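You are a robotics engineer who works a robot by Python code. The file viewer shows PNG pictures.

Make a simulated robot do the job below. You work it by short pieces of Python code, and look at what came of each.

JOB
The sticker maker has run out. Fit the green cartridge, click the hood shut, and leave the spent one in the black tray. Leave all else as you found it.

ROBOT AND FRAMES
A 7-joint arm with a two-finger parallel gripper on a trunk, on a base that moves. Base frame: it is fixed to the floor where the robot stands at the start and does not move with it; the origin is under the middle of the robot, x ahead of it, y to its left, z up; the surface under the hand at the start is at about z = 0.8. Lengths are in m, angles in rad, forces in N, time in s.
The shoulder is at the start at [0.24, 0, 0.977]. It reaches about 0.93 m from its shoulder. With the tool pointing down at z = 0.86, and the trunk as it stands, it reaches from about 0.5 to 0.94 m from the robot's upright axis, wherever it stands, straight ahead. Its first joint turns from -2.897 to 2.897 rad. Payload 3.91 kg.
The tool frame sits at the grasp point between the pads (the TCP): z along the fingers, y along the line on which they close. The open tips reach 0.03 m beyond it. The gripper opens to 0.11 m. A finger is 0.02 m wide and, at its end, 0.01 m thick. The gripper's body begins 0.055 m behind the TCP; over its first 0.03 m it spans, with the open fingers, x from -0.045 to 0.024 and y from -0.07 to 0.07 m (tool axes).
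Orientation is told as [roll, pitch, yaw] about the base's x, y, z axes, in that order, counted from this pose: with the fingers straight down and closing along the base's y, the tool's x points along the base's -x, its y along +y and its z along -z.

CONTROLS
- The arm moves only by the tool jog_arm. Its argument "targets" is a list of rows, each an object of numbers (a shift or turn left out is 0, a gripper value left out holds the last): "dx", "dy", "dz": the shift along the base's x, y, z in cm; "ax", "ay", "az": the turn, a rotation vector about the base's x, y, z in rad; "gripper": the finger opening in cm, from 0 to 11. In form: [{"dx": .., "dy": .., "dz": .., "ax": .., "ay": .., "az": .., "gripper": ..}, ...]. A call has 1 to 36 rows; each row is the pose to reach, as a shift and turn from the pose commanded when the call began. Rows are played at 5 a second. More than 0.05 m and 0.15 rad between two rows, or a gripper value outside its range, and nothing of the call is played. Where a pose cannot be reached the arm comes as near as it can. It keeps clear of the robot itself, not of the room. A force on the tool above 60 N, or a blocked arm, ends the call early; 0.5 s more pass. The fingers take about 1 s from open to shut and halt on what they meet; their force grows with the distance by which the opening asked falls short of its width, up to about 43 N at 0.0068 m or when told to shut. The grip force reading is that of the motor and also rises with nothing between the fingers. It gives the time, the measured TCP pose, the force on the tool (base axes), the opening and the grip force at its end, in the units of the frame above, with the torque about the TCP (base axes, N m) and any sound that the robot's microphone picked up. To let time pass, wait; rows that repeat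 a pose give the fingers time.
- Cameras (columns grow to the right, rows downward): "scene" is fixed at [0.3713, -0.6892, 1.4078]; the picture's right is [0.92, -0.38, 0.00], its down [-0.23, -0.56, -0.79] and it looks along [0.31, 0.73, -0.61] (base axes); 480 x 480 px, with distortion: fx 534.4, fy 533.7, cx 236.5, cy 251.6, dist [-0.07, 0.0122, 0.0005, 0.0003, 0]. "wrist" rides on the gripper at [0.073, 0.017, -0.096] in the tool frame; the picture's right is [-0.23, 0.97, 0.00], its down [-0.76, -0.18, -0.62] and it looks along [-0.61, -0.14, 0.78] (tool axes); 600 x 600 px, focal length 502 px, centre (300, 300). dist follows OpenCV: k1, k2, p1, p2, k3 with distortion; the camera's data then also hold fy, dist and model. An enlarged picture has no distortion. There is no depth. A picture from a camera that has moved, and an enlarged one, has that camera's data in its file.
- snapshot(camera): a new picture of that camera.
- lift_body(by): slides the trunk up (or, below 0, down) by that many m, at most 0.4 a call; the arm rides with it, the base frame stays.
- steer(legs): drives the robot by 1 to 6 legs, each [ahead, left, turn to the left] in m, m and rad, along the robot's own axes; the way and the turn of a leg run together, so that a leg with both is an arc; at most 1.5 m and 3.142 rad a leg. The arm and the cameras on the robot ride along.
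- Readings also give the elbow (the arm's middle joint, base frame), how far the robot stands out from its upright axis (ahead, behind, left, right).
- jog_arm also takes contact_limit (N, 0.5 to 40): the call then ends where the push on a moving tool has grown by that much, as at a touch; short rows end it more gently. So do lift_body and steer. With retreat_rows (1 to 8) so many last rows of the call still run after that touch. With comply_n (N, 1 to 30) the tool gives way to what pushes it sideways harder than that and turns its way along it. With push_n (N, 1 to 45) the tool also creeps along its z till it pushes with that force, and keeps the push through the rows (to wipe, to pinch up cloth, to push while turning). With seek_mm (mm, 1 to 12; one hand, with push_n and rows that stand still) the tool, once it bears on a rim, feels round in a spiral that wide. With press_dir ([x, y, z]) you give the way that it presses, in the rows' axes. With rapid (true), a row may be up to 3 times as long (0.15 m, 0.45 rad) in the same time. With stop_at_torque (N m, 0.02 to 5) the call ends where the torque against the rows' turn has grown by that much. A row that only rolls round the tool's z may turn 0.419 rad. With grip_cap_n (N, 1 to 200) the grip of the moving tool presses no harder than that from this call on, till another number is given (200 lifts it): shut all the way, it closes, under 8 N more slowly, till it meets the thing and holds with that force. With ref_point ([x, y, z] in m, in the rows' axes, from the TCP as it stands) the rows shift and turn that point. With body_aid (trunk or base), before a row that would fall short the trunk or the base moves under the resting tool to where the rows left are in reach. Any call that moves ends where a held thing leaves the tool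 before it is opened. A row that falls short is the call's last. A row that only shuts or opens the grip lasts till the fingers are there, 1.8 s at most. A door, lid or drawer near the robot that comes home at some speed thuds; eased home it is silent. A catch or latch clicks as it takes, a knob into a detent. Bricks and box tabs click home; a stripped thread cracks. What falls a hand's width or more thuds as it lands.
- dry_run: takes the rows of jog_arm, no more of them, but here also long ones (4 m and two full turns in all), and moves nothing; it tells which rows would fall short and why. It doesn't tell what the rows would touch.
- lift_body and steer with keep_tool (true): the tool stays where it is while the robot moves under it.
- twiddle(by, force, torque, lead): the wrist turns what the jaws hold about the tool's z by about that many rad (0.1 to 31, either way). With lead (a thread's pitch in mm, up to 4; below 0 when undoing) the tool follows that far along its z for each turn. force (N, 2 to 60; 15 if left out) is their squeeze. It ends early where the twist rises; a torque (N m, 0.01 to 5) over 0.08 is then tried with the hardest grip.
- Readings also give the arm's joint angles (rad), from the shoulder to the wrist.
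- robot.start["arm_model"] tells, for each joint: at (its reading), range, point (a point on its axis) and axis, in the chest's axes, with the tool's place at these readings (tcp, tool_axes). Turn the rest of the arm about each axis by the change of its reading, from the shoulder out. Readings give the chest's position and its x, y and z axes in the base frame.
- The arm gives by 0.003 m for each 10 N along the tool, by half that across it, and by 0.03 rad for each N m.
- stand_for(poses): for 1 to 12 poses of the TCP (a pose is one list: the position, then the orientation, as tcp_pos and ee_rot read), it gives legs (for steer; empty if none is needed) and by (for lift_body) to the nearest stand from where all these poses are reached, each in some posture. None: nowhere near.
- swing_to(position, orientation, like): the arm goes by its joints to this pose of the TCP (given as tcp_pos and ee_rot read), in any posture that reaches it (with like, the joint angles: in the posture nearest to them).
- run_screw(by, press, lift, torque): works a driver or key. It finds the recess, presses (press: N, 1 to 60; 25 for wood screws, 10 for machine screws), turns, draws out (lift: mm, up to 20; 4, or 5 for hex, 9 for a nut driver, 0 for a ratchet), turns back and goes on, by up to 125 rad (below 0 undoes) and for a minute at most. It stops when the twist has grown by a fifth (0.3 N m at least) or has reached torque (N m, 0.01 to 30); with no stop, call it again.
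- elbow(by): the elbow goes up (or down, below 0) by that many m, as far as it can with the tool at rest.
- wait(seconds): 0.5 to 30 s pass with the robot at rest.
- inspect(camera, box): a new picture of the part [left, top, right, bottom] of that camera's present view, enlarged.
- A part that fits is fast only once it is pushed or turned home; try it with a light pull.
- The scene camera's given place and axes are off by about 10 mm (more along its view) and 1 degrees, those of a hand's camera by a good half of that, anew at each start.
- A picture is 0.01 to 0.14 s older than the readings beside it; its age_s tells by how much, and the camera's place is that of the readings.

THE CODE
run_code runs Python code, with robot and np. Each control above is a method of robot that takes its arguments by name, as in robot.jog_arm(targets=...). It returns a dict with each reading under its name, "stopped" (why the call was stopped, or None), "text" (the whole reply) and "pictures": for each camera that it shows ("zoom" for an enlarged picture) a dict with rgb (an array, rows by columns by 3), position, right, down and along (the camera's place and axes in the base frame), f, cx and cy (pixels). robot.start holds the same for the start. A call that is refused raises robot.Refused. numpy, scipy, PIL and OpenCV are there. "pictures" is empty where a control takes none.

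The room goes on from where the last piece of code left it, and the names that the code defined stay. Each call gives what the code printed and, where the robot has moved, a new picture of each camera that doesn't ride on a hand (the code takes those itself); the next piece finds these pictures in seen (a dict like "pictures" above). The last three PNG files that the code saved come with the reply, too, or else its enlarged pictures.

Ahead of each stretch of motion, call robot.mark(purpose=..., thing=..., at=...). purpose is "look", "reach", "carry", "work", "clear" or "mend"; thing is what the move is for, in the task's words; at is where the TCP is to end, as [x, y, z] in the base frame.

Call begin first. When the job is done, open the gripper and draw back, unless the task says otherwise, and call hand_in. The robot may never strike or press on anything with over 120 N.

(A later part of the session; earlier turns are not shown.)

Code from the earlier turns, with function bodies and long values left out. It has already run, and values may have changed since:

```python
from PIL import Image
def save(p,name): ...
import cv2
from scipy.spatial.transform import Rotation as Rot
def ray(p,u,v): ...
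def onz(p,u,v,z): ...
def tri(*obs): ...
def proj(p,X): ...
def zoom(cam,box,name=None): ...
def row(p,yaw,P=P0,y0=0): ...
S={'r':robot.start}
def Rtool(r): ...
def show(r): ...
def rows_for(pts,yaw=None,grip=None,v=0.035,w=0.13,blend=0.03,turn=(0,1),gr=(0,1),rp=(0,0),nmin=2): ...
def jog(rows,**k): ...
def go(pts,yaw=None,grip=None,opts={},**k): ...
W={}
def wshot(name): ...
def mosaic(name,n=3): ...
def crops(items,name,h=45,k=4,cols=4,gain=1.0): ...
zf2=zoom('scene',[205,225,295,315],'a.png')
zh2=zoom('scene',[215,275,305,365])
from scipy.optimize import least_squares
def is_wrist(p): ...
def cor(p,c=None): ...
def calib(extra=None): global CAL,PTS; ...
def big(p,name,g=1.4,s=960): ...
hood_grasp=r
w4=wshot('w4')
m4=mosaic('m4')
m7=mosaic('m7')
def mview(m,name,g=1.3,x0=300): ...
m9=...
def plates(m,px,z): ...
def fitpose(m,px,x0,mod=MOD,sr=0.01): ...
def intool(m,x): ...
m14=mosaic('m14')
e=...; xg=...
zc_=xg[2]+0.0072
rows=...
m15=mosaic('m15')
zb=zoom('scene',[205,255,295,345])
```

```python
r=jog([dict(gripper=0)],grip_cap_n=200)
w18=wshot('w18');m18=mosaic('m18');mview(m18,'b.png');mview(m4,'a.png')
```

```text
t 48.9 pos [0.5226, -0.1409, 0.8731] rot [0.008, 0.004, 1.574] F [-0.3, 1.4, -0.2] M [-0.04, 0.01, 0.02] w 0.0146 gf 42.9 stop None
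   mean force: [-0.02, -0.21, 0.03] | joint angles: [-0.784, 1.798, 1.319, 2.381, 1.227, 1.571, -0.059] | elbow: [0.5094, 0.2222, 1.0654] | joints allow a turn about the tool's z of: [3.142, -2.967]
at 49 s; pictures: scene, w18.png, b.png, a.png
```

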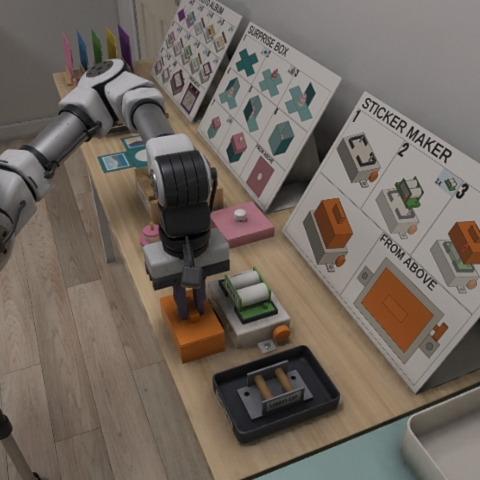

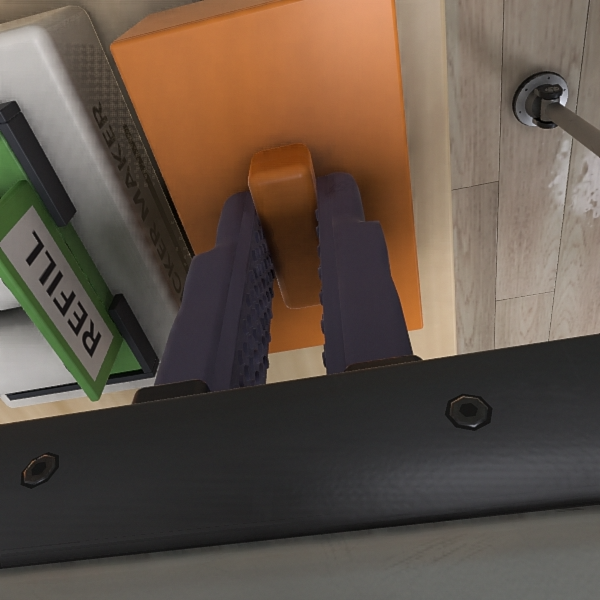

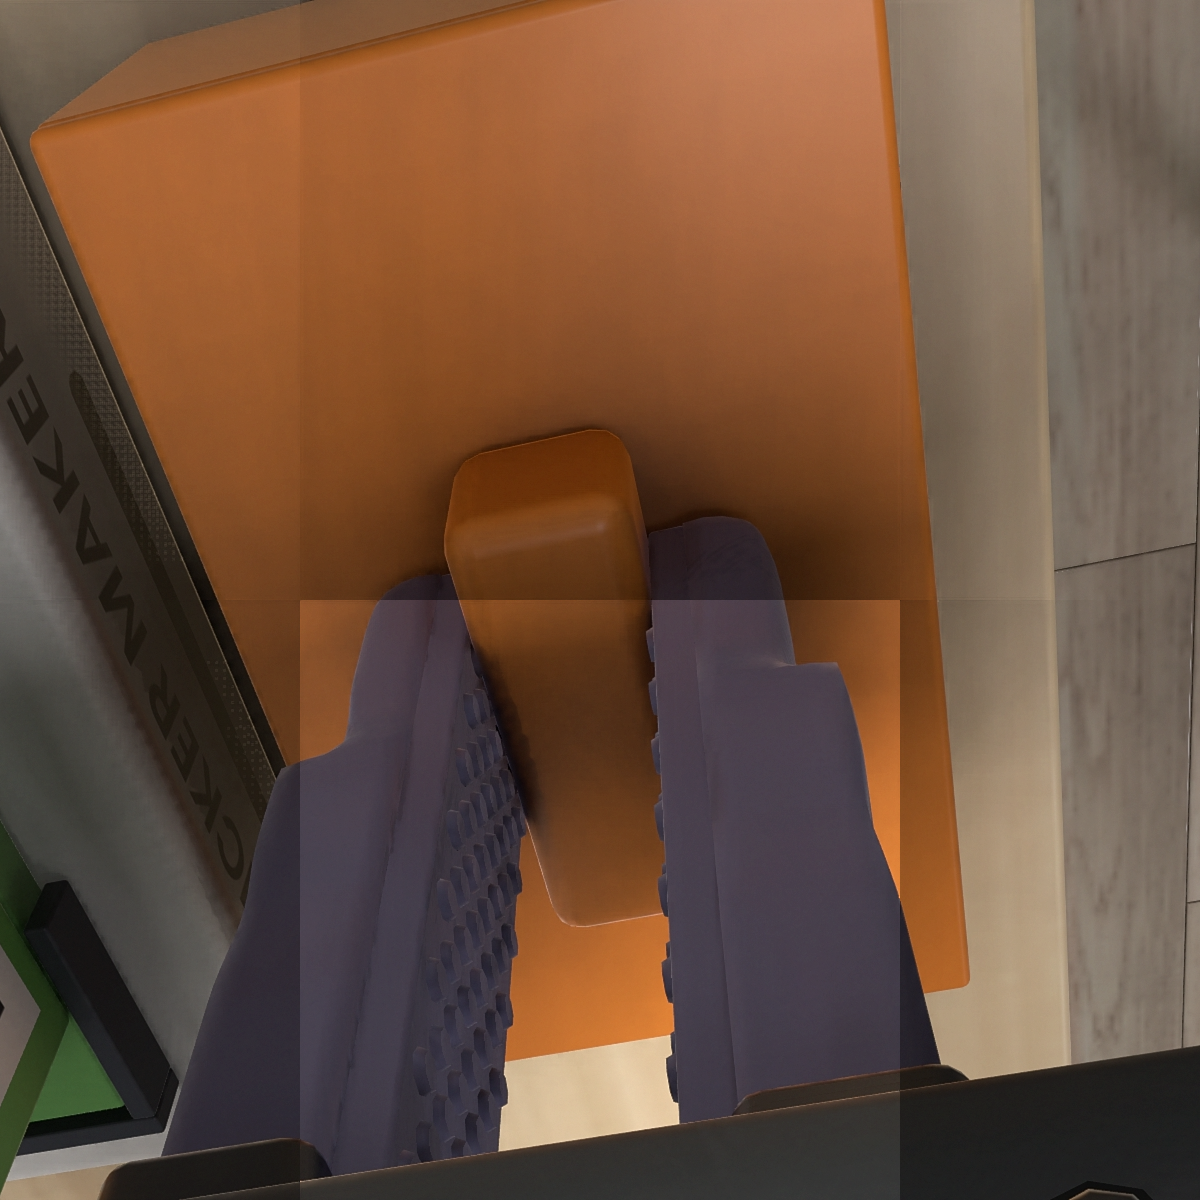

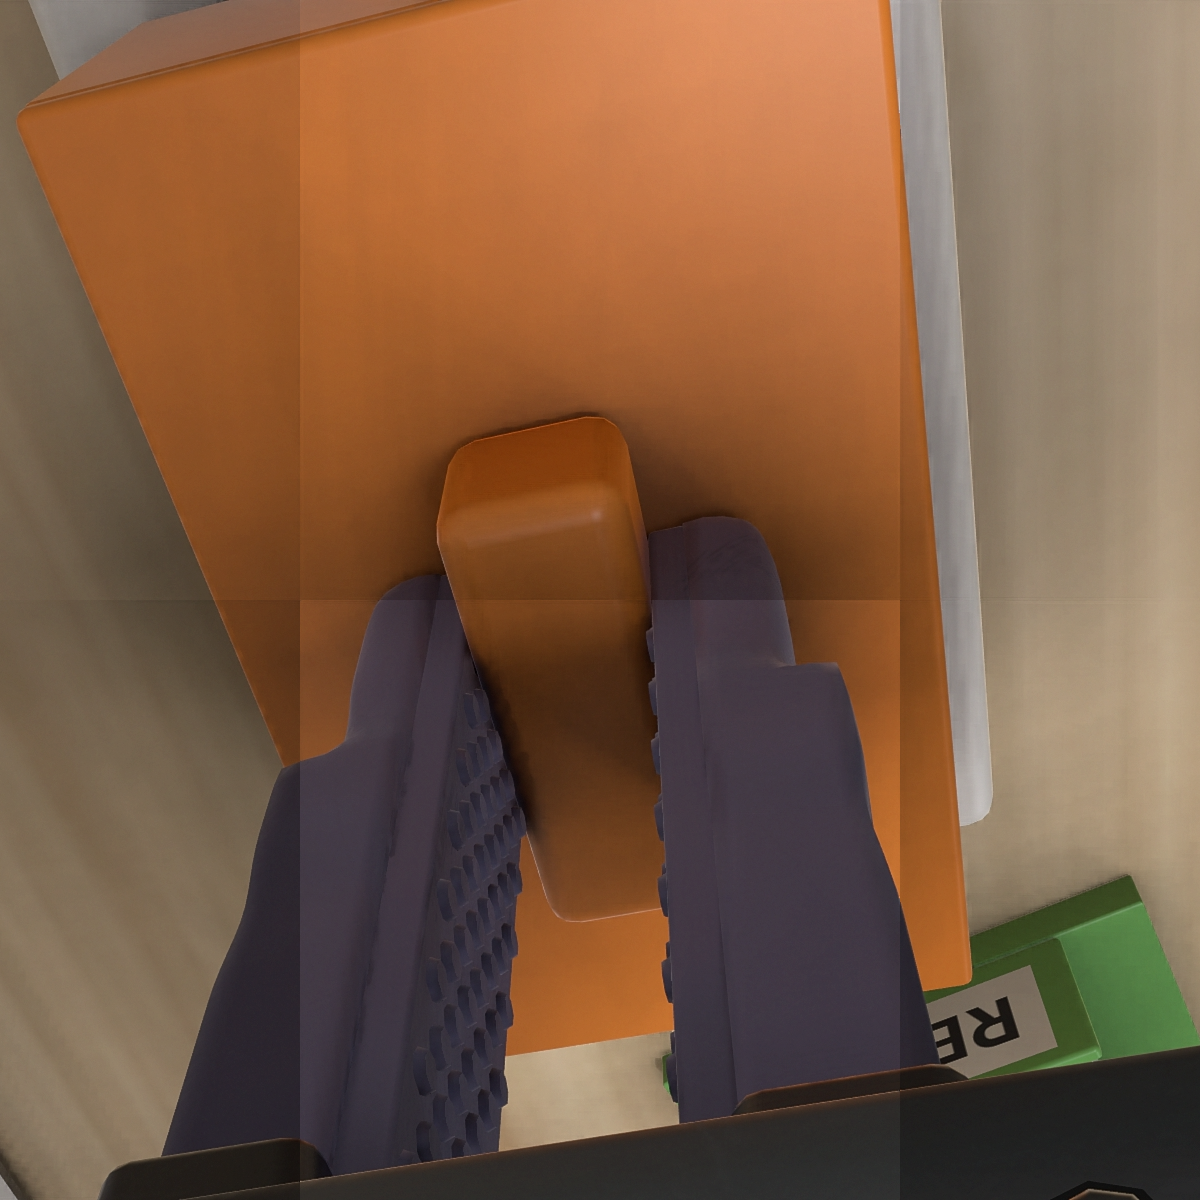

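```python
a=(onz(cor(m4),317,118,0.8773)+onz(cor(m4),1272,985,0.8773))/2
b=(onz(cor(m18),330,140,0.8404)+onz(cor(m18),1270,987,0.8404))/2
print(a,a-hood_grasp['tcp_pos'],b-S['r']['tcp_pos'])
hseat=a-(b-S['r']['tcp_pos']);print(hseat)
robot.mark(purpose='carry',thing='hood',at=[float(x) for x in hseat])
r=go([[0.5226,-0.1405,0.966],[hseat[0],hseat[1],0.966],[hseat[0],hseat[1],0.952]],yaw=1.576,rp=(0.006,0),v=0.025,blend=0.022)
w19=wshot('w19');m19=mosaic('m19')
zb=zoom('scene',[205,235,305,335]);big(zb,'a.png',1.5)
```

```text
[ 0.6172 -0.1341  0.8773] [-0.0005  0.0009 -0.0322] [-0.0004  0.0043 -0.0327]
[ 0.6176 -0.1384  0.91  ]
t 51.3 pos [0.6181, -0.1361, 0.9529] rot [-0.001, -0.001, 1.574] F [-0.4, -0.1, -0.6] M [0.0, 0.0, -0.01] w 0.0146 gf 43.0 stop None
   joint angles: [-0.731, 1.855, 1.243, 2.03, 1.168, 1.726, 0.192] | elbow: [0.5165, 0.2003, 1.0896] | joints allow a turn about the tool's z of: [2.793, -3.316]
at 51 s; pictures: scene, w19.png, a.png
```

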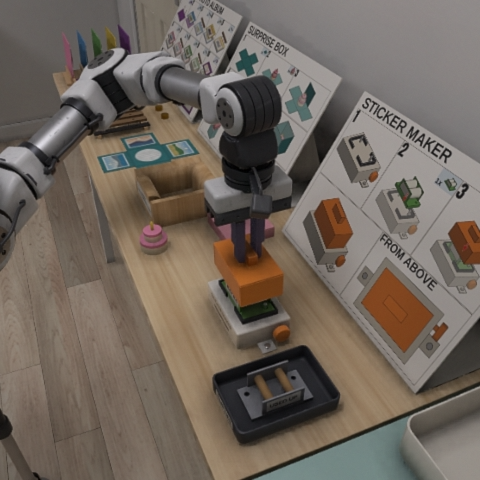

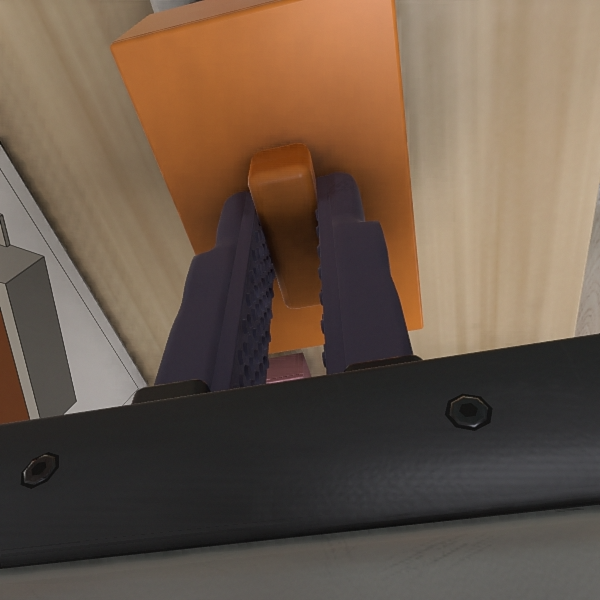

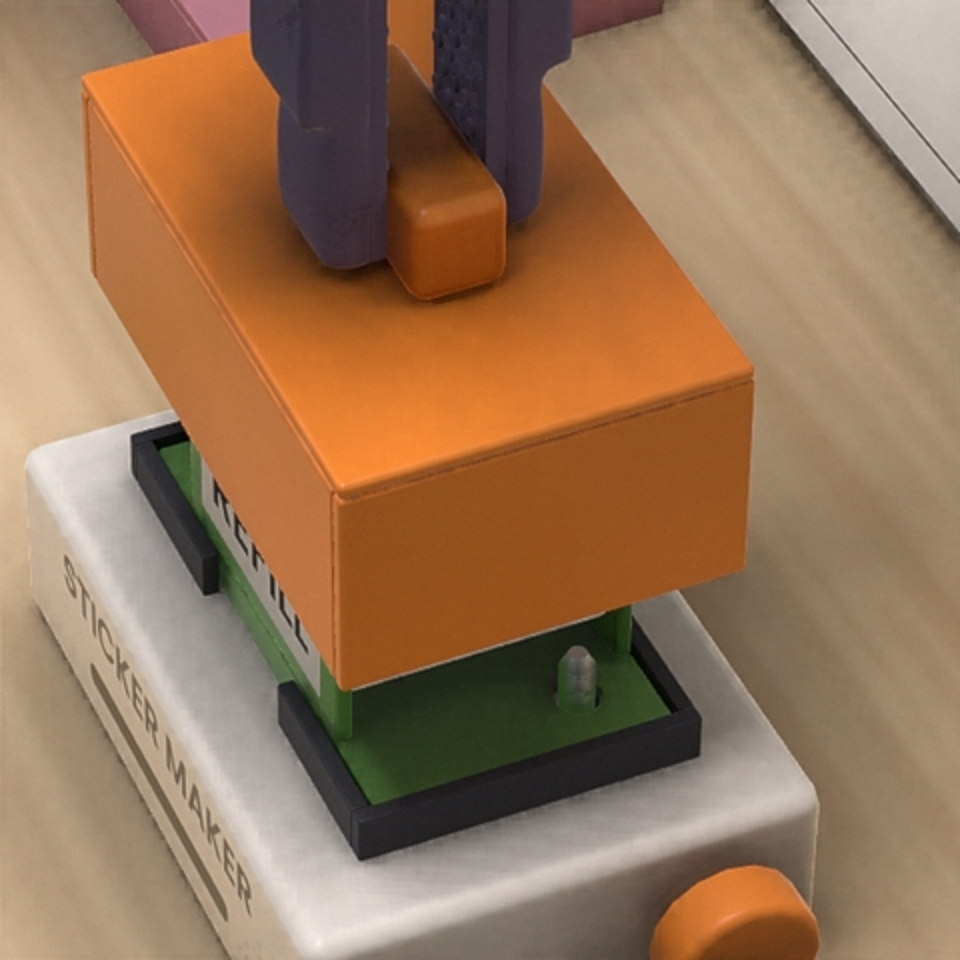

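```python
HM={'BR':(.0337,-.0537,0),'FL':(-.0337,.0537,0),'FR':(-.0337,-.0537,0),'BL':(.0337,.0537,0),'BRb':(.0337,-.0537,-.0413),'FRb':(-.0337,-.0537,-.0413),'FLb':(-.0337,.0537,-.0413)}
def fithood(obs,z0):
    cs=[(cor(p),px) for p,px in obs]
    def f(x):
        R=Rot.from_euler('xyz',x[3:]).as_matrix()
        return np.r_[np.concatenate([(proj(c,x[:3]+R@HM[k])-px[k])*((x[:3]-c['position'])@c['along'])/c['f']/0.0003 for c,px in cs for k in px]),x[3:5]/0.02]
    s=least_squares(f,[0.6176,-0.135,z0,0,0,0],x_scale=0.001);return s.x,np.sqrt(np.mean(s.fun**2))
h0=fithood([(m4,{'BR':(317,118),'FL':(1272,985),'BRb':(435,21)}),(zf2,{'FR':(191,440),'BR':(414.5,373),'FL':(51,207),'FLb':(56,312)}),(zh2,{'FRb':(139,278),'BRb':(354.5,211)})],0.877);print(h0)
h1=fithood([(m19,{'BR':(330,140),'FL':(1270,987),'BRb':(448,44)}),(zb,{'FR':(169,245),'BR':(376.5,183),'FL':(40.5,38),'FLb':(46,138),'FRb':(171,346),'BRb':(373,283.5)})],0.92);print(h1,h1[0]-h0[0])
crops([(m19,330,140),(m19,1270,987),(m19,448,44),(m4,435,21),(zb,169,245),(zb,376.5,183),(zb,40.5,38),(zb,171,346),(zf2,191,440),(zf2,414.5,373),(zf2,51,207),(zh2,139,278)],'a.png',h=25,k=5,gain=1.4)
```

```text
(array([ 0.6176, -0.1347,  0.8774, -0.0034,  0.0032,  0.0002]), np.float64(0.9327649196114179))
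(array([ 0.6174, -0.1337,  0.919 , -0.002 , -0.0078, -0.0019]), np.float64(0.8341505186816303)) [-0.0002  0.001   0.0417  0.0015 -0.011  -0.0021]
at 51 s; pictures: a.png
```

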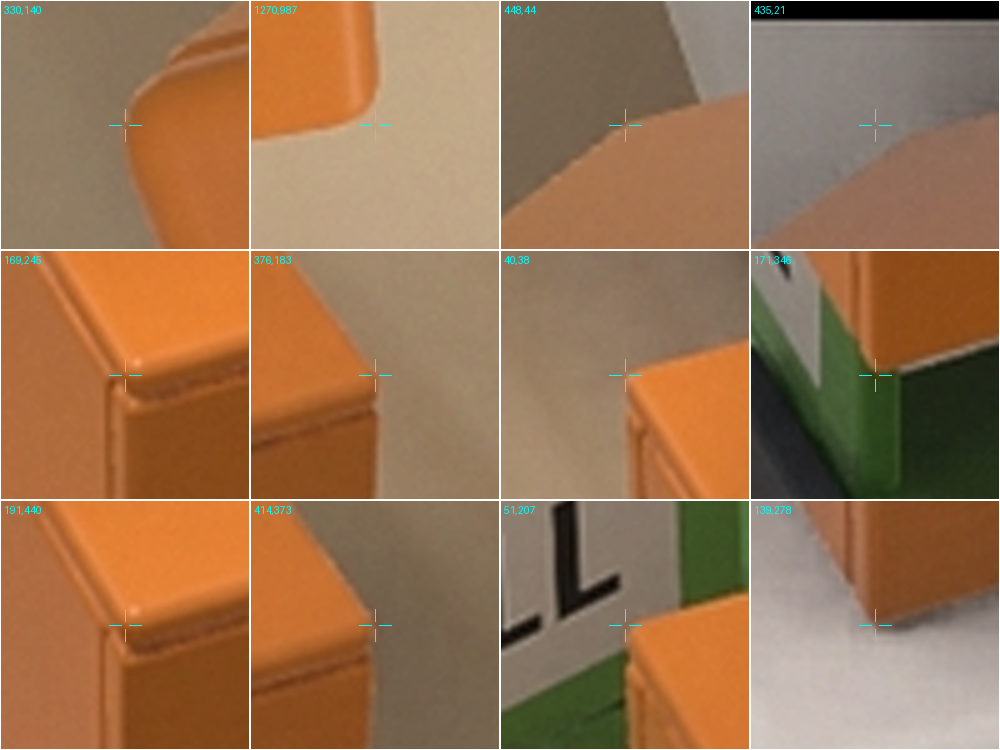

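```python
robot.mark(purpose='carry',thing='hood',at=[0.6178,-0.137,0.911])
rows=[dict(dx=-0.05,dy=-0.03,ay=0.004,az=0.001,dz=-z) for z in (0.4,0.9,1.4,1.9,2.4,2.8,3.05)]
r=jog(rows,contact_limit=5)
w20=wshot('w20');m20=mosaic('m20');mview(m20,'b.png')
zb2=zoom('scene',[205,235,305,335]);big(zb2,'a.png',1.5)
def track(p,u,v,q,h=10,s=110):
    g=lambda im:im.astype(np.float32)
    t=cv2.getRectSubPix(g(p['rgb']),(2*h+1,2*h+1),(u,v))
    m=cv2.matchTemplate(g(q['rgb']),t,cv2.TM_CCOEFF_NORMED);return m,h
```

```text
t 53.1 pos [0.6169, -0.1374, 0.9226] rot [0.006, -0.005, 1.574] F [-0.1, 0.1, -1.0] M [-0.03, -0.02, -0.02] w 0.0146 gf 42.8 stop None
   joint angles: [-0.731, 1.822, 1.299, 2.063, 1.213, 1.689, 0.18] | elbow: [0.5216, 0.206, 1.0764] | joints allow a turn about the tool's z of: [2.793, -3.316]
at 53 s; pictures: scene, w20.png, b.png, a.png
```

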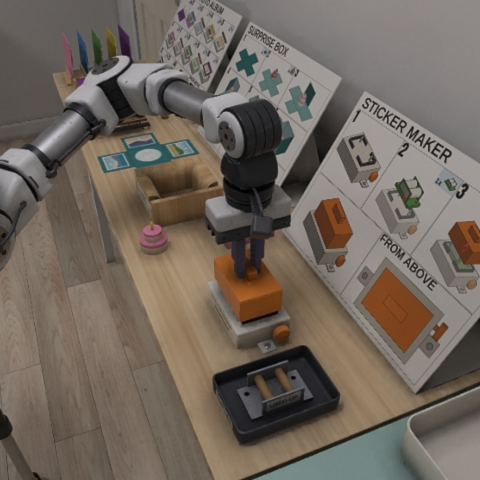

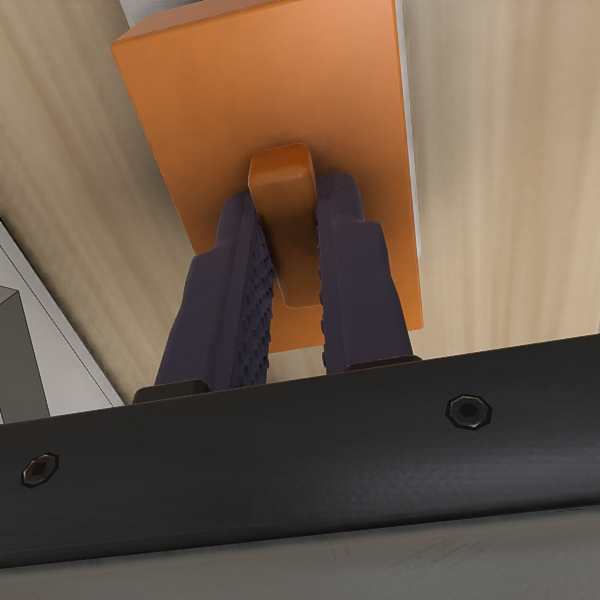

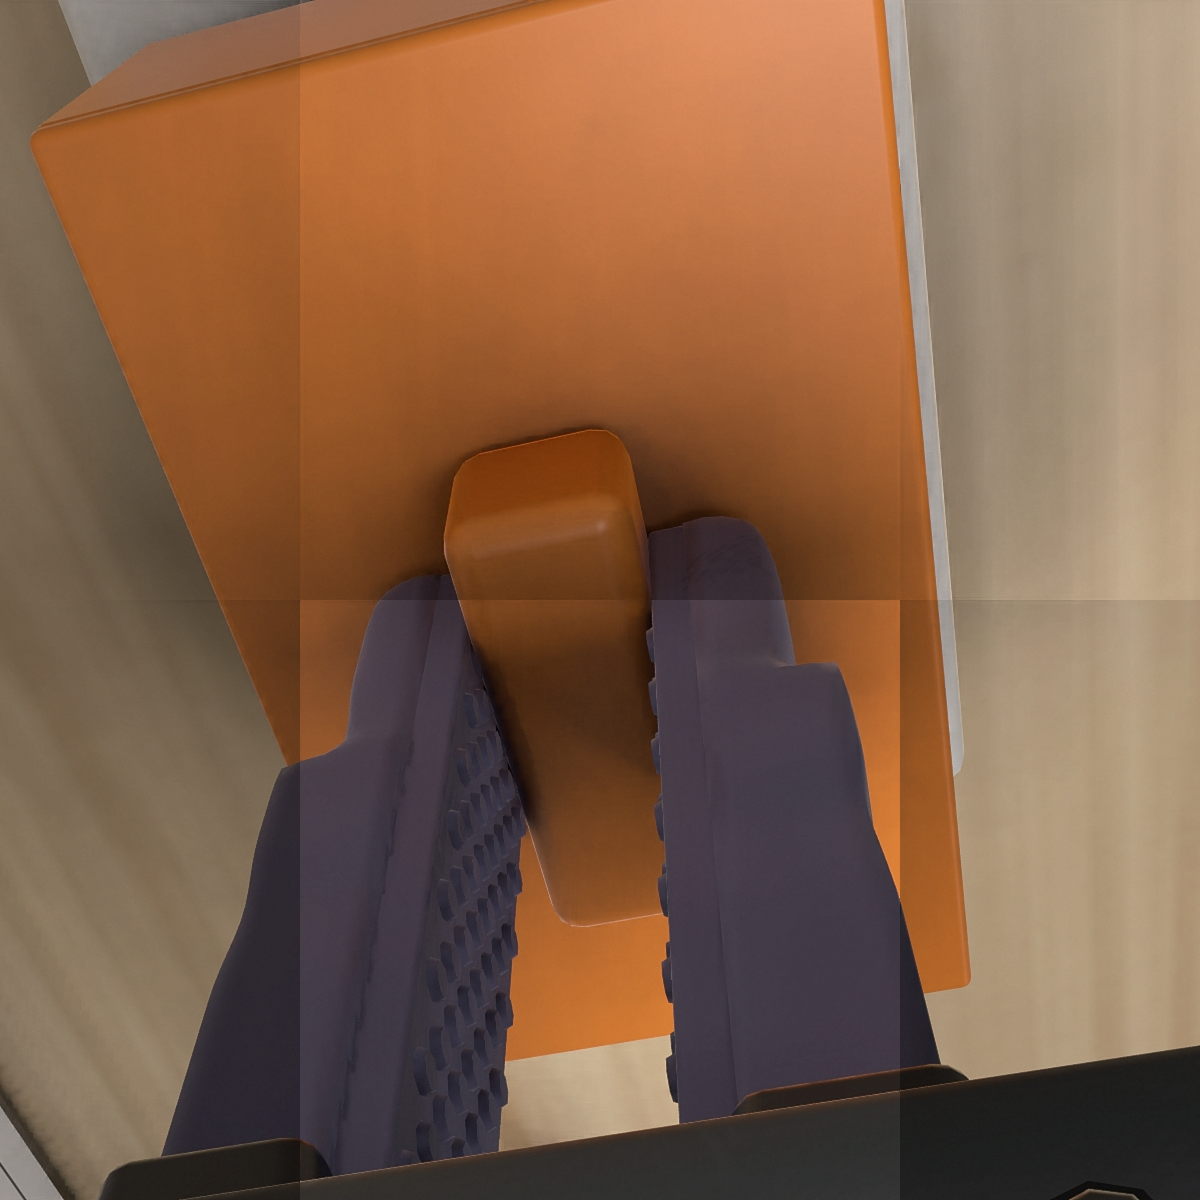

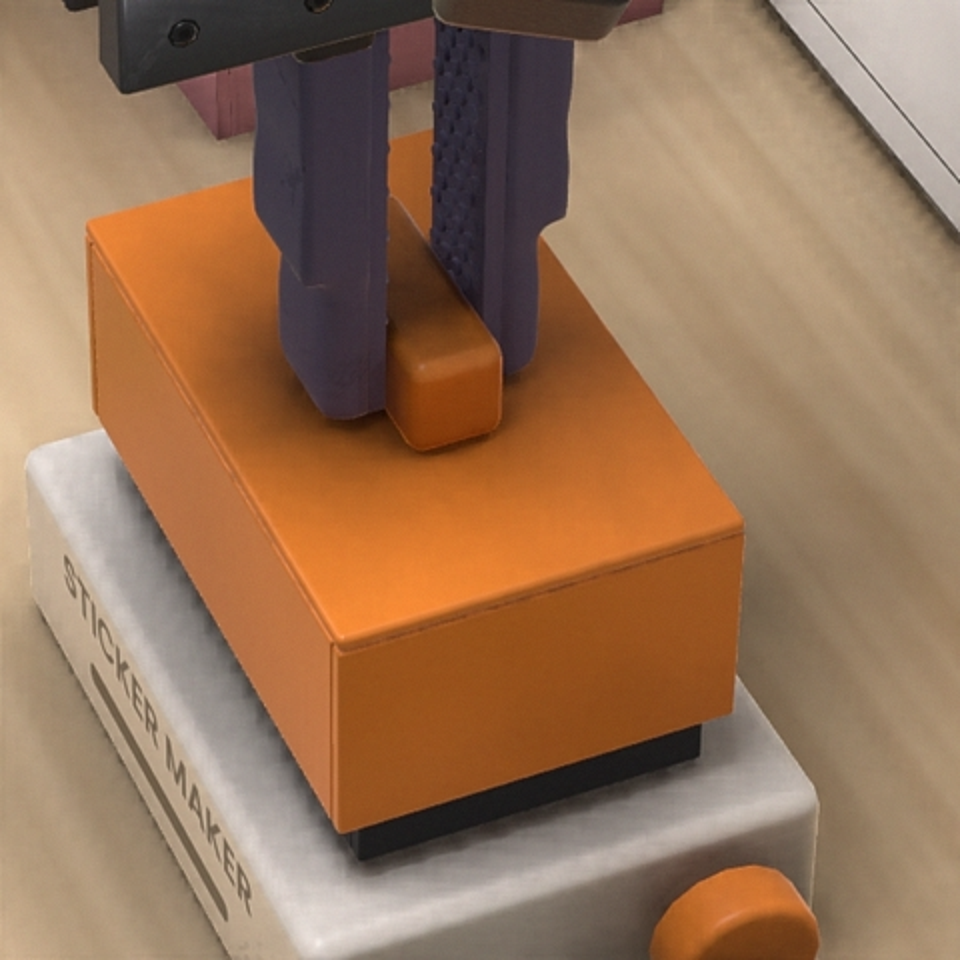

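```python
h0=fithood([(m4,{'BR':(317,118),'FL':(1272,985),'BRb':(440,23)}),(zf2,{'FR':(190.5,439.5),'BR':(413.5,373),'FL':(51,207),'FLb':(56,312)}),(zh2,{'FRb':(139,278),'BRb':(354.5,211)})],0.877);print(h0)
h2=fithood([(m20,{'BR':(330,140),'FL':(1270,987),'BRb':(448,44)}),(zb2,{'FR':(169,321),'BR':(372,262),'FL':(42.5,111),'FLb':(47,206),'FRb':(170.5,417),'BRb':(367.5,356)})],0.89);print(h2,h2[0]-h0[0])
for m,px in((m4,[(328,0),(1241,0),(1292,800)]),(m20,[(358,0),(1204,0),(1263,750)])):
    print([onz(cor(m),u,v,0.834) for u,v in px])
```

```text
(array([ 0.6176, -0.1345,  0.8772, -0.0038,  0.0038, -0.0004]), np.float64(0.8173423862023609))
(array([ 0.6159, -0.1366,  0.891 ,  0.0007,  0.0012, -0.0025]), np.float64(0.9343998560735678)) [-0.0017 -0.0021  0.0137  0.0045 -0.0026 -0.0021]
[array([ 0.6616, -0.1927,  0.834 ]), array([ 0.5722, -0.1733,  0.834 ]), array([ 0.5725, -0.074 ,  0.834 ])]
[array([ 0.661, -0.195,  0.834]), array([ 0.5718, -0.1755,  0.834 ]), array([ 0.5718, -0.0771,  0.834 ])]
at 53 s; pictures: none, as the robot has not moved
```

```python
for n in ('m1','m2','m3','m4','m7','m9','m12','m13','m14','m15','m18','m19','w20','m20'):
    m=W[n];Rt=Rtool(m['r']);print(n,Rt.T@(m['position']-m['r']['tcp_pos']),Rt.T@m['along'],Rt.T@m['right'])
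def rect(m,z,x0,x1,y0,y1,res=0.0001):
    c=cor(m);xs=np.arange(x0,x1,res);ys=np.arange(y0,y1,res);X,Y=np.meshgrid(xs,ys)
    D=np.stack([X,Y,np.full_like(X,z)],-1)-c['position'];zz=D@c['along']
    return cv2.remap(c['rgb'],(c['f']*(D@c['right'])/zz+c['cx']-.5).astype(np.float32),(c['f']*(D@c['down'])/zz+c['cy']-.5).astype(np.float32),cv2.INTER_LINEAR)
Image.fromarray(np.hstack([rect(m,0.834,0.565,0.585,-0.085,-0.06,0.00008) for m in (m4,m20,m7,m9)])).save('a.png')
```

```text
m1 [ 0.0723  0.0177 -0.0965] [-0.6066 -0.1411  0.7824] [-0.2278  0.9737 -0.0008]
m2 [ 0.072   0.0183 -0.0946] [-0.6065 -0.1414  0.7824] [-0.2272  0.9739  0.    ]
m3 [ 0.0722  0.0181 -0.0955] [-0.6066 -0.141   0.7824] [-0.2274  0.9738 -0.0008]
m4 [ 0.0721  0.0181 -0.0956] [-0.6066 -0.1409  0.7825] [-0.2273  0.9738 -0.0008]
m7 [ 0.0738  0.0166 -0.096 ] [-0.6065 -0.1416  0.7823] [-0.2262  0.9741  0.001 ]
m9 [ 0.0728  0.0173 -0.0956] [-0.6063 -0.142   0.7824] [-0.2284  0.9736 -0.0001]
m12 [ 0.0705  0.017  -0.0954] [-0.6062 -0.142   0.7825] [-0.2254  0.9743  0.002 ]
m13 [ 0.0721  0.0171 -0.0968] [-0.6063 -0.1408  0.7827] [-0.2259  0.9742  0.0002]
m14 [ 0.0725  0.0163 -0.0957] [-0.6065 -0.1418  0.7823] [-0.2272  0.9739  0.0004]
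m15 [ 0.0718  0.0182 -0.0943] [-0.6053 -0.1412  0.7834] [-0.2267  0.974   0.0005]
m18 [ 0.0707  0.0177 -0.0967] [-0.6082 -0.1395  0.7815] [-0.2249  0.9744 -0.001 ]
m19 [ 0.0722  0.0185 -0.0944] [-0.6081 -0.1408  0.7813] [-0.226   0.9742 -0.0003]
w20 [ 0.0738  0.0185 -0.0963] [-0.6067 -0.1398  0.7826] [-0.2256  0.9742 -0.0009]
m20 [ 0.0738  0.0185 -0.0963] [-0.6067 -0.1398  0.7826] [-0.2256  0.9742 -0.0009]
at 53 s; pictures: a.png
```

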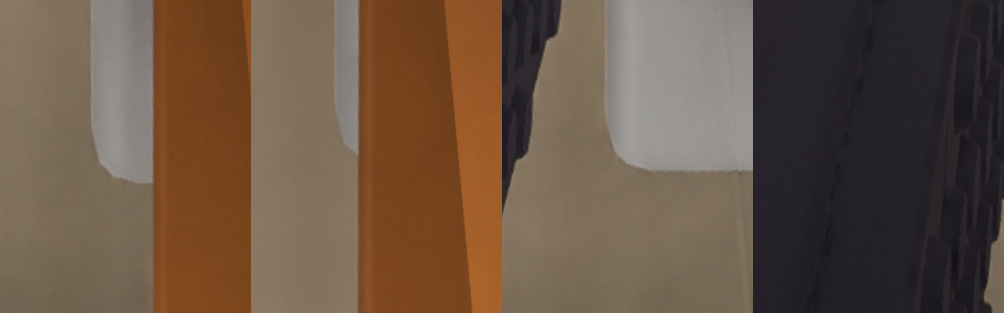

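```python
robot.mark(purpose='work',thing='hood',at=[0.618,-0.137,0.91])
rows=[dict(dx=0.11,dy=0.04,az=0.001,dz=-z) for z in (0.1,0.25,0.45,0.7,0.95,1.2,1.4,1.6,1.8,2.0)]
r=jog(rows,contact_limit=20)
w21=wshot('w21')
zb3=zoom('scene',[215,275,305,365]);big(zb3,'a.png',1.4)
```

```text
t 55.3 pos [0.6189, -0.1371, 0.911] rot [0.005, 0.002, 1.576] F [0.2, 1.2, 16.9] M [-0.08, 0.13, -0.03] w 0.0146 gf 43.6 stop None
   joint angles: [-0.735, 1.803, 1.323, 2.075, 1.241, 1.67, 0.182] | elbow: [0.5217, 0.2081, 1.0694] | joints allow a turn about the tool's z of: [2.793, -3.316] | heard: snap
at 55 s; pictures: scene, w21.png, a.png
```

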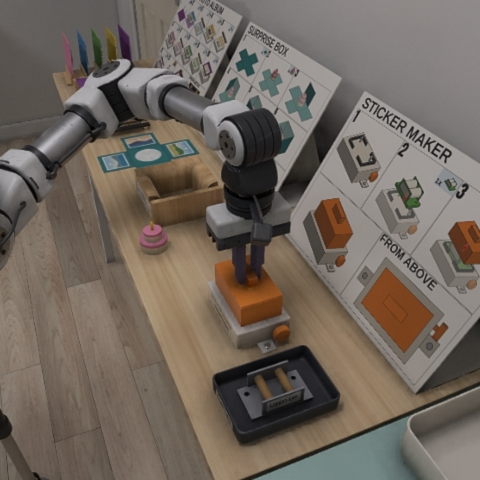

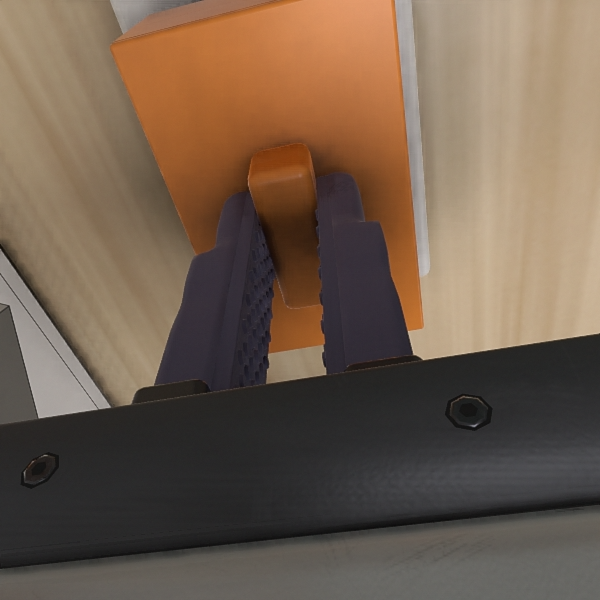

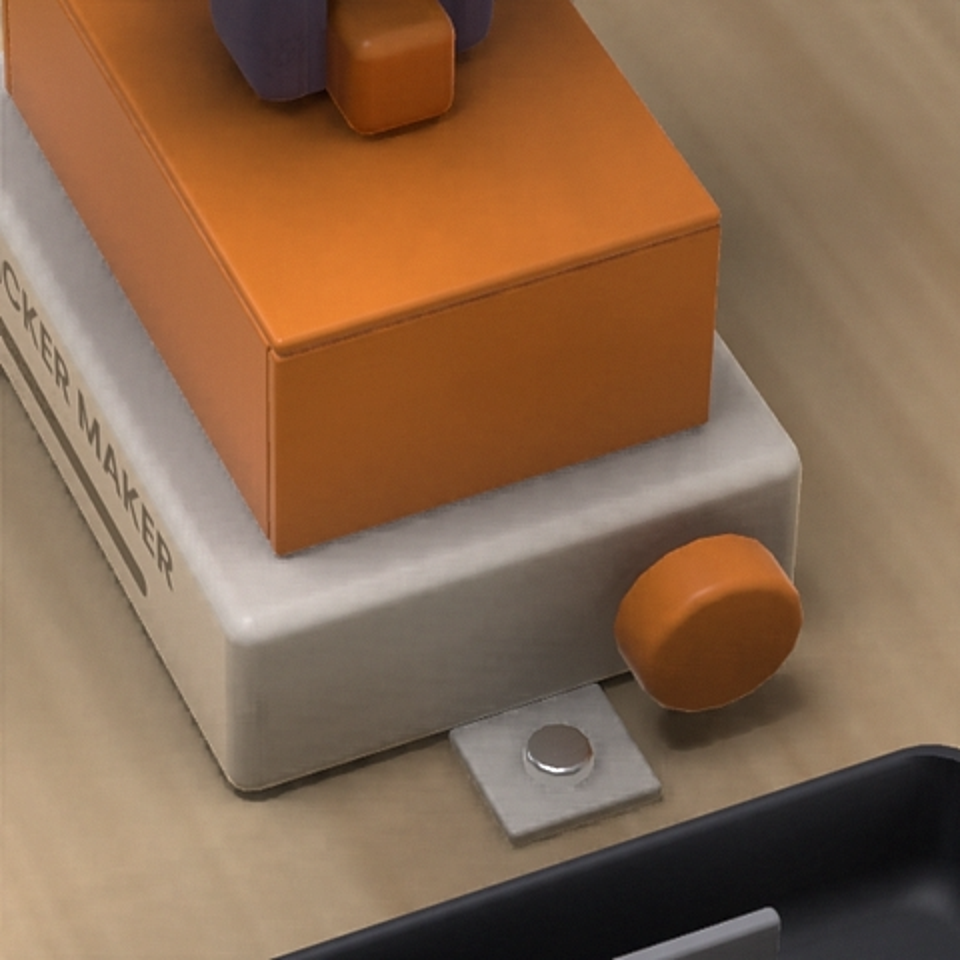

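```python
robot.mark(purpose='work',thing='hood',at=[0.6185,-0.137,0.911])
r=jog([dict(dz=0.3),dict(dz=0.6)])
fz=r['ft_force'][2]
step=float(np.clip((fz+3.0)/3.0,0,3.0))/10
if step>0.02: r=jog([dict(dz=step)]*3)
```

```text
t 55.9 pos [0.6189, -0.1371, 0.911] rot [0.005, 0.002, 1.576] F [0.2, 1.6, 4.0] M [-0.18, -0.02, -0.02] w 0.0146 gf 43.1 stop None
   joint angles: [-0.737, 1.805, 1.319, 2.077, 1.239, 1.67, 0.182] | elbow: [0.5199, 0.2116, 1.0688] | joints allow a turn about the tool's z of: [2.793, -3.316]
t 56.6 pos [0.6189, -0.1371, 0.911] rot [0.005, 0.002, 1.576] F [-0.6, 0.5, -0.8] M [-0.25, -0.09, -0.03] w 0.0146 gf 43.1 stop None
   mean force: [-0.46, 0.78, 0.11] | joint angles: [-0.737, 1.805, 1.319, 2.077, 1.237, 1.67, 0.18] | elbow: [0.5181, 0.2088, 1.0679] | joints allow a turn about the tool's z of: [2.793, -3.316]
at 57 s; pictures: scene
```

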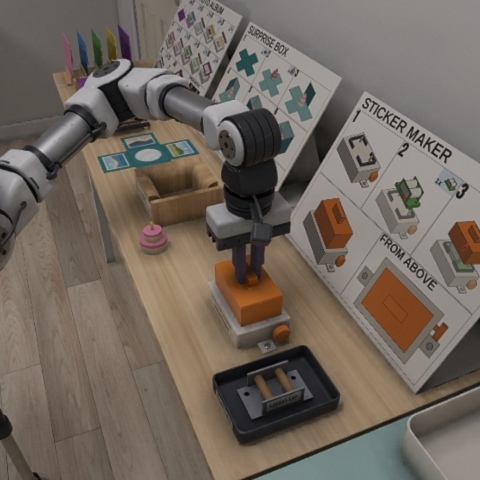

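```python
r=jog([dict(dz=0.2)]*3)
zb4=zoom('scene',[215,275,305,365]);big(zb4,'a.png',1.4)
```

```text
t 57.3 pos [0.6189, -0.1371, 0.911] rot [0.005, 0.002, 1.576] F [-1.1, 0.5, -6.6] M [-0.21, -0.1, -0.04] w 0.0146 gf 42.9 stop None
   mean force: [-0.34, 0.57, -5.81] | joint angles: [-0.737, 1.805, 1.319, 2.079, 1.237, 1.67, 0.18] | elbow: [0.5181, 0.2088, 1.0679] | joints allow a turn about the tool's z of: [2.793, -3.316]
at 57 s; pictures: scene, a.png
```

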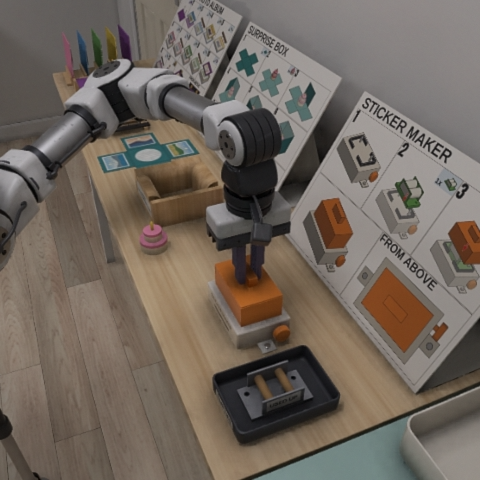

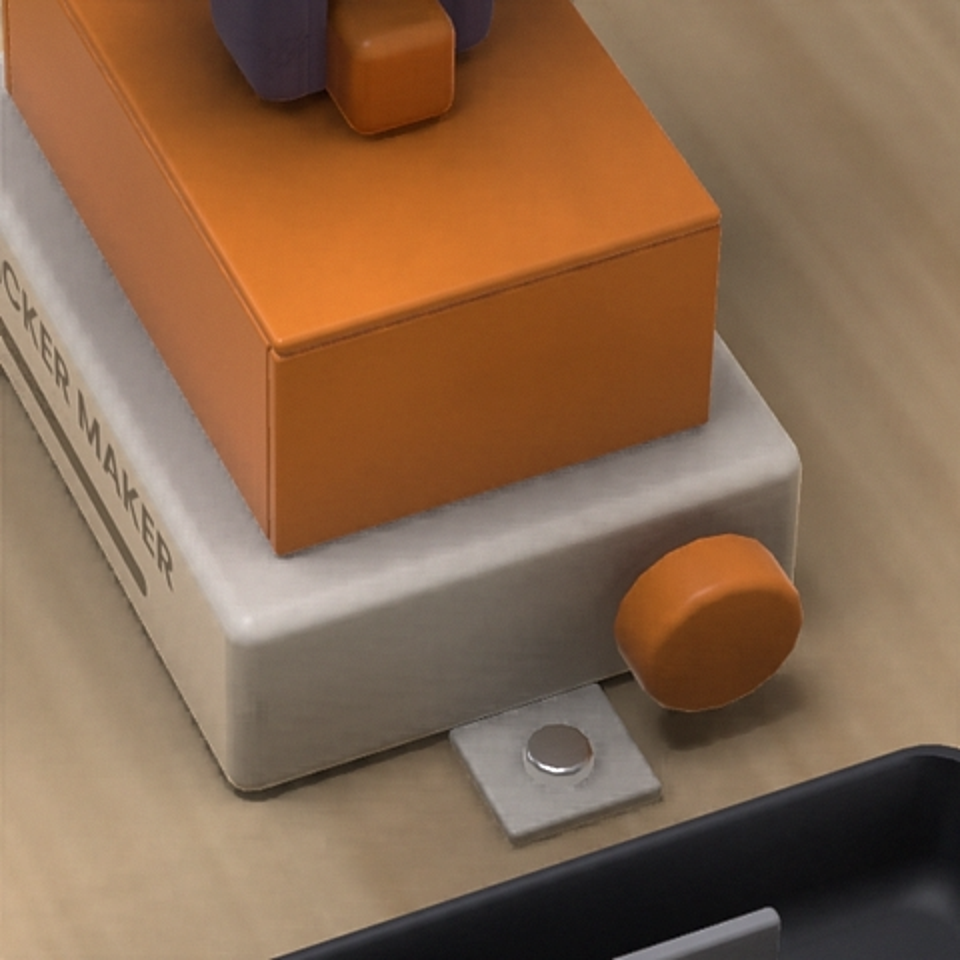

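```python
robot.mark(purpose='clear',thing='hood',at=[0.56,-0.137,1.02])
r=jog([dict(gripper=4.0)])
r=go([[0.6189,-0.137,0.98],[0.56,-0.137,1.02]],grip=9,v=0.03)
ze=zoom('scene',[130,210,370,450]);big(ze,'a.png',1.4)
ze2=zoom('scene',[215,275,305,365]);big(ze2,'b.png',1.4)
w22=wshot('w22')
```

```text
t 58.5 pos [0.619, -0.1372, 0.9111] rot [0.005, 0.002, 1.576] F [-0.1, -0.4, -0.4] M [0.01, -0.01, -0.03] w 0.04 gf 0.0 stop None
   mean force: [-0.57, 0.56, -0.25] | joint angles: [-0.737, 1.805, 1.319, 2.077, 1.239, 1.669, 0.18] | elbow: [0.5181, 0.2088, 1.0679] | joints allow a turn about the tool's z of: [2.793, -3.316]
t 60.2 pos [0.5595, -0.1358, 1.0219] rot [0.005, 0.001, 1.579] F [-0.1, -0.6, 0.6] M [0.01, -0.02, 0.0] w 0.0901 gf 0.0 stop None
   joint angles: [-0.771, 1.953, 1.056, 2.072, 0.97, 1.794, 0.091] | elbow: [0.4943, 0.2055, 1.1265] | joints allow a turn about the tool's z of: [2.967, -3.142]
at 60 s; pictures: scene, a.png, b.png, w22.png
```

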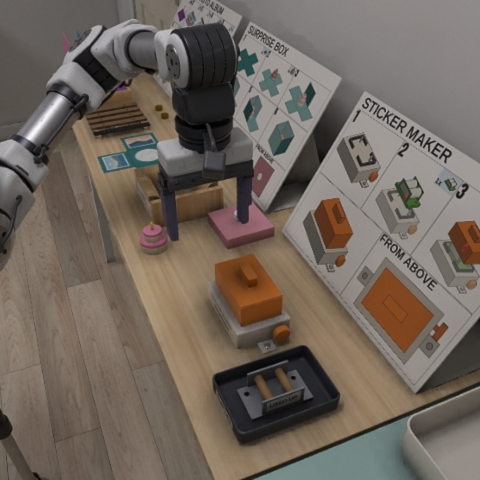

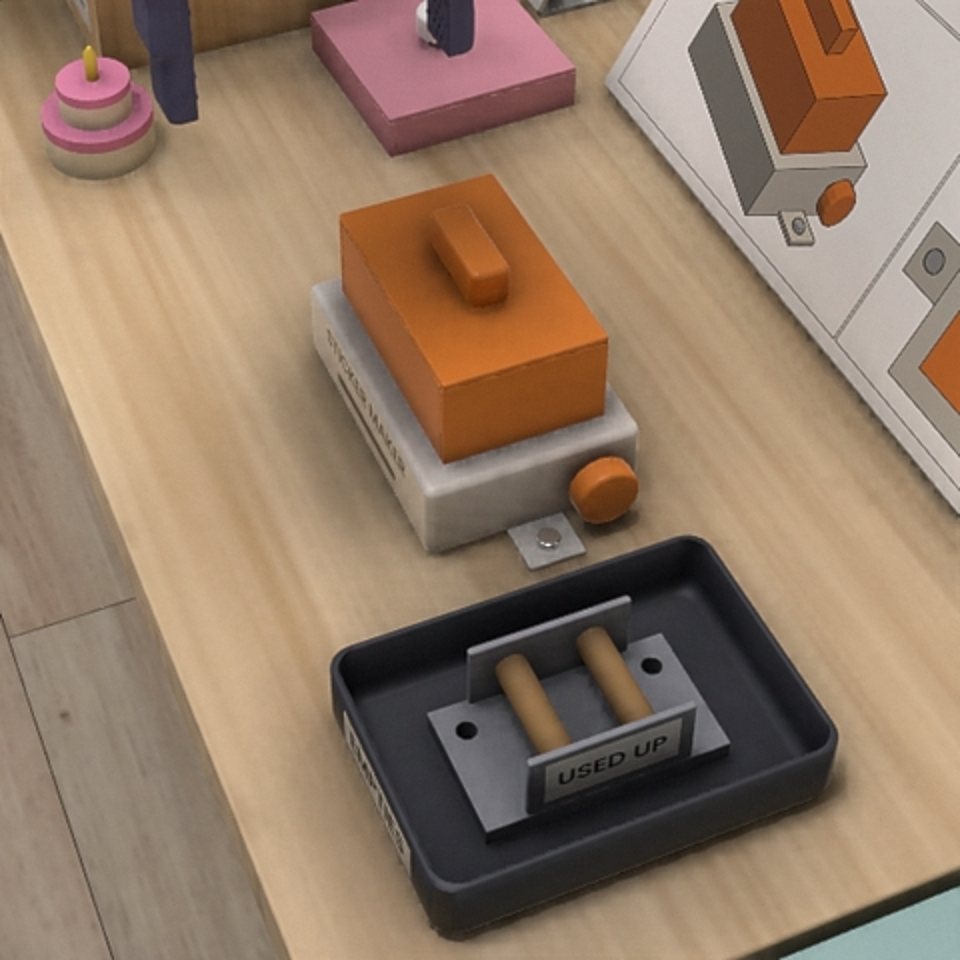

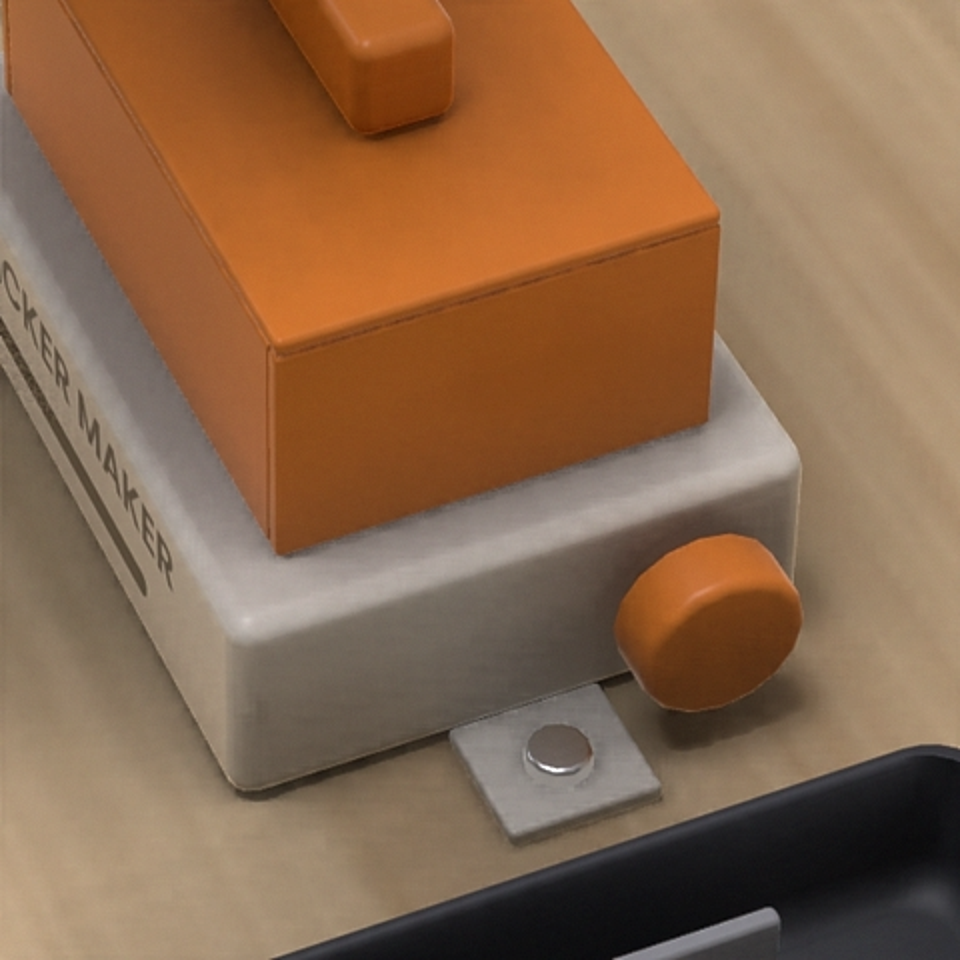

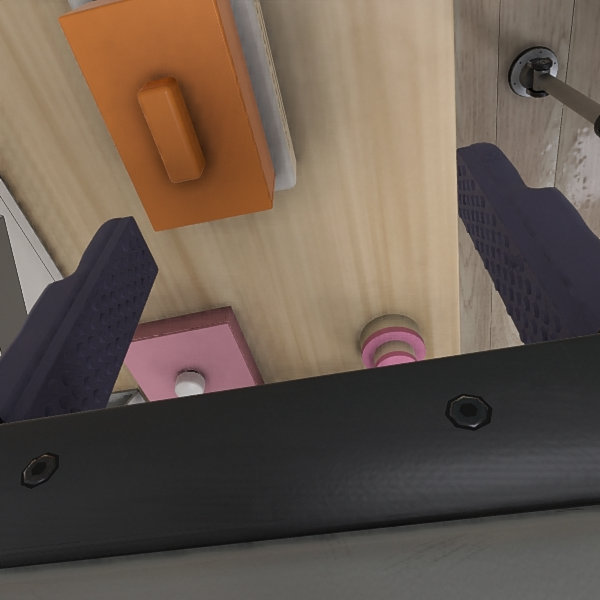

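Request:
hand_in()

```text
Handed in.
```

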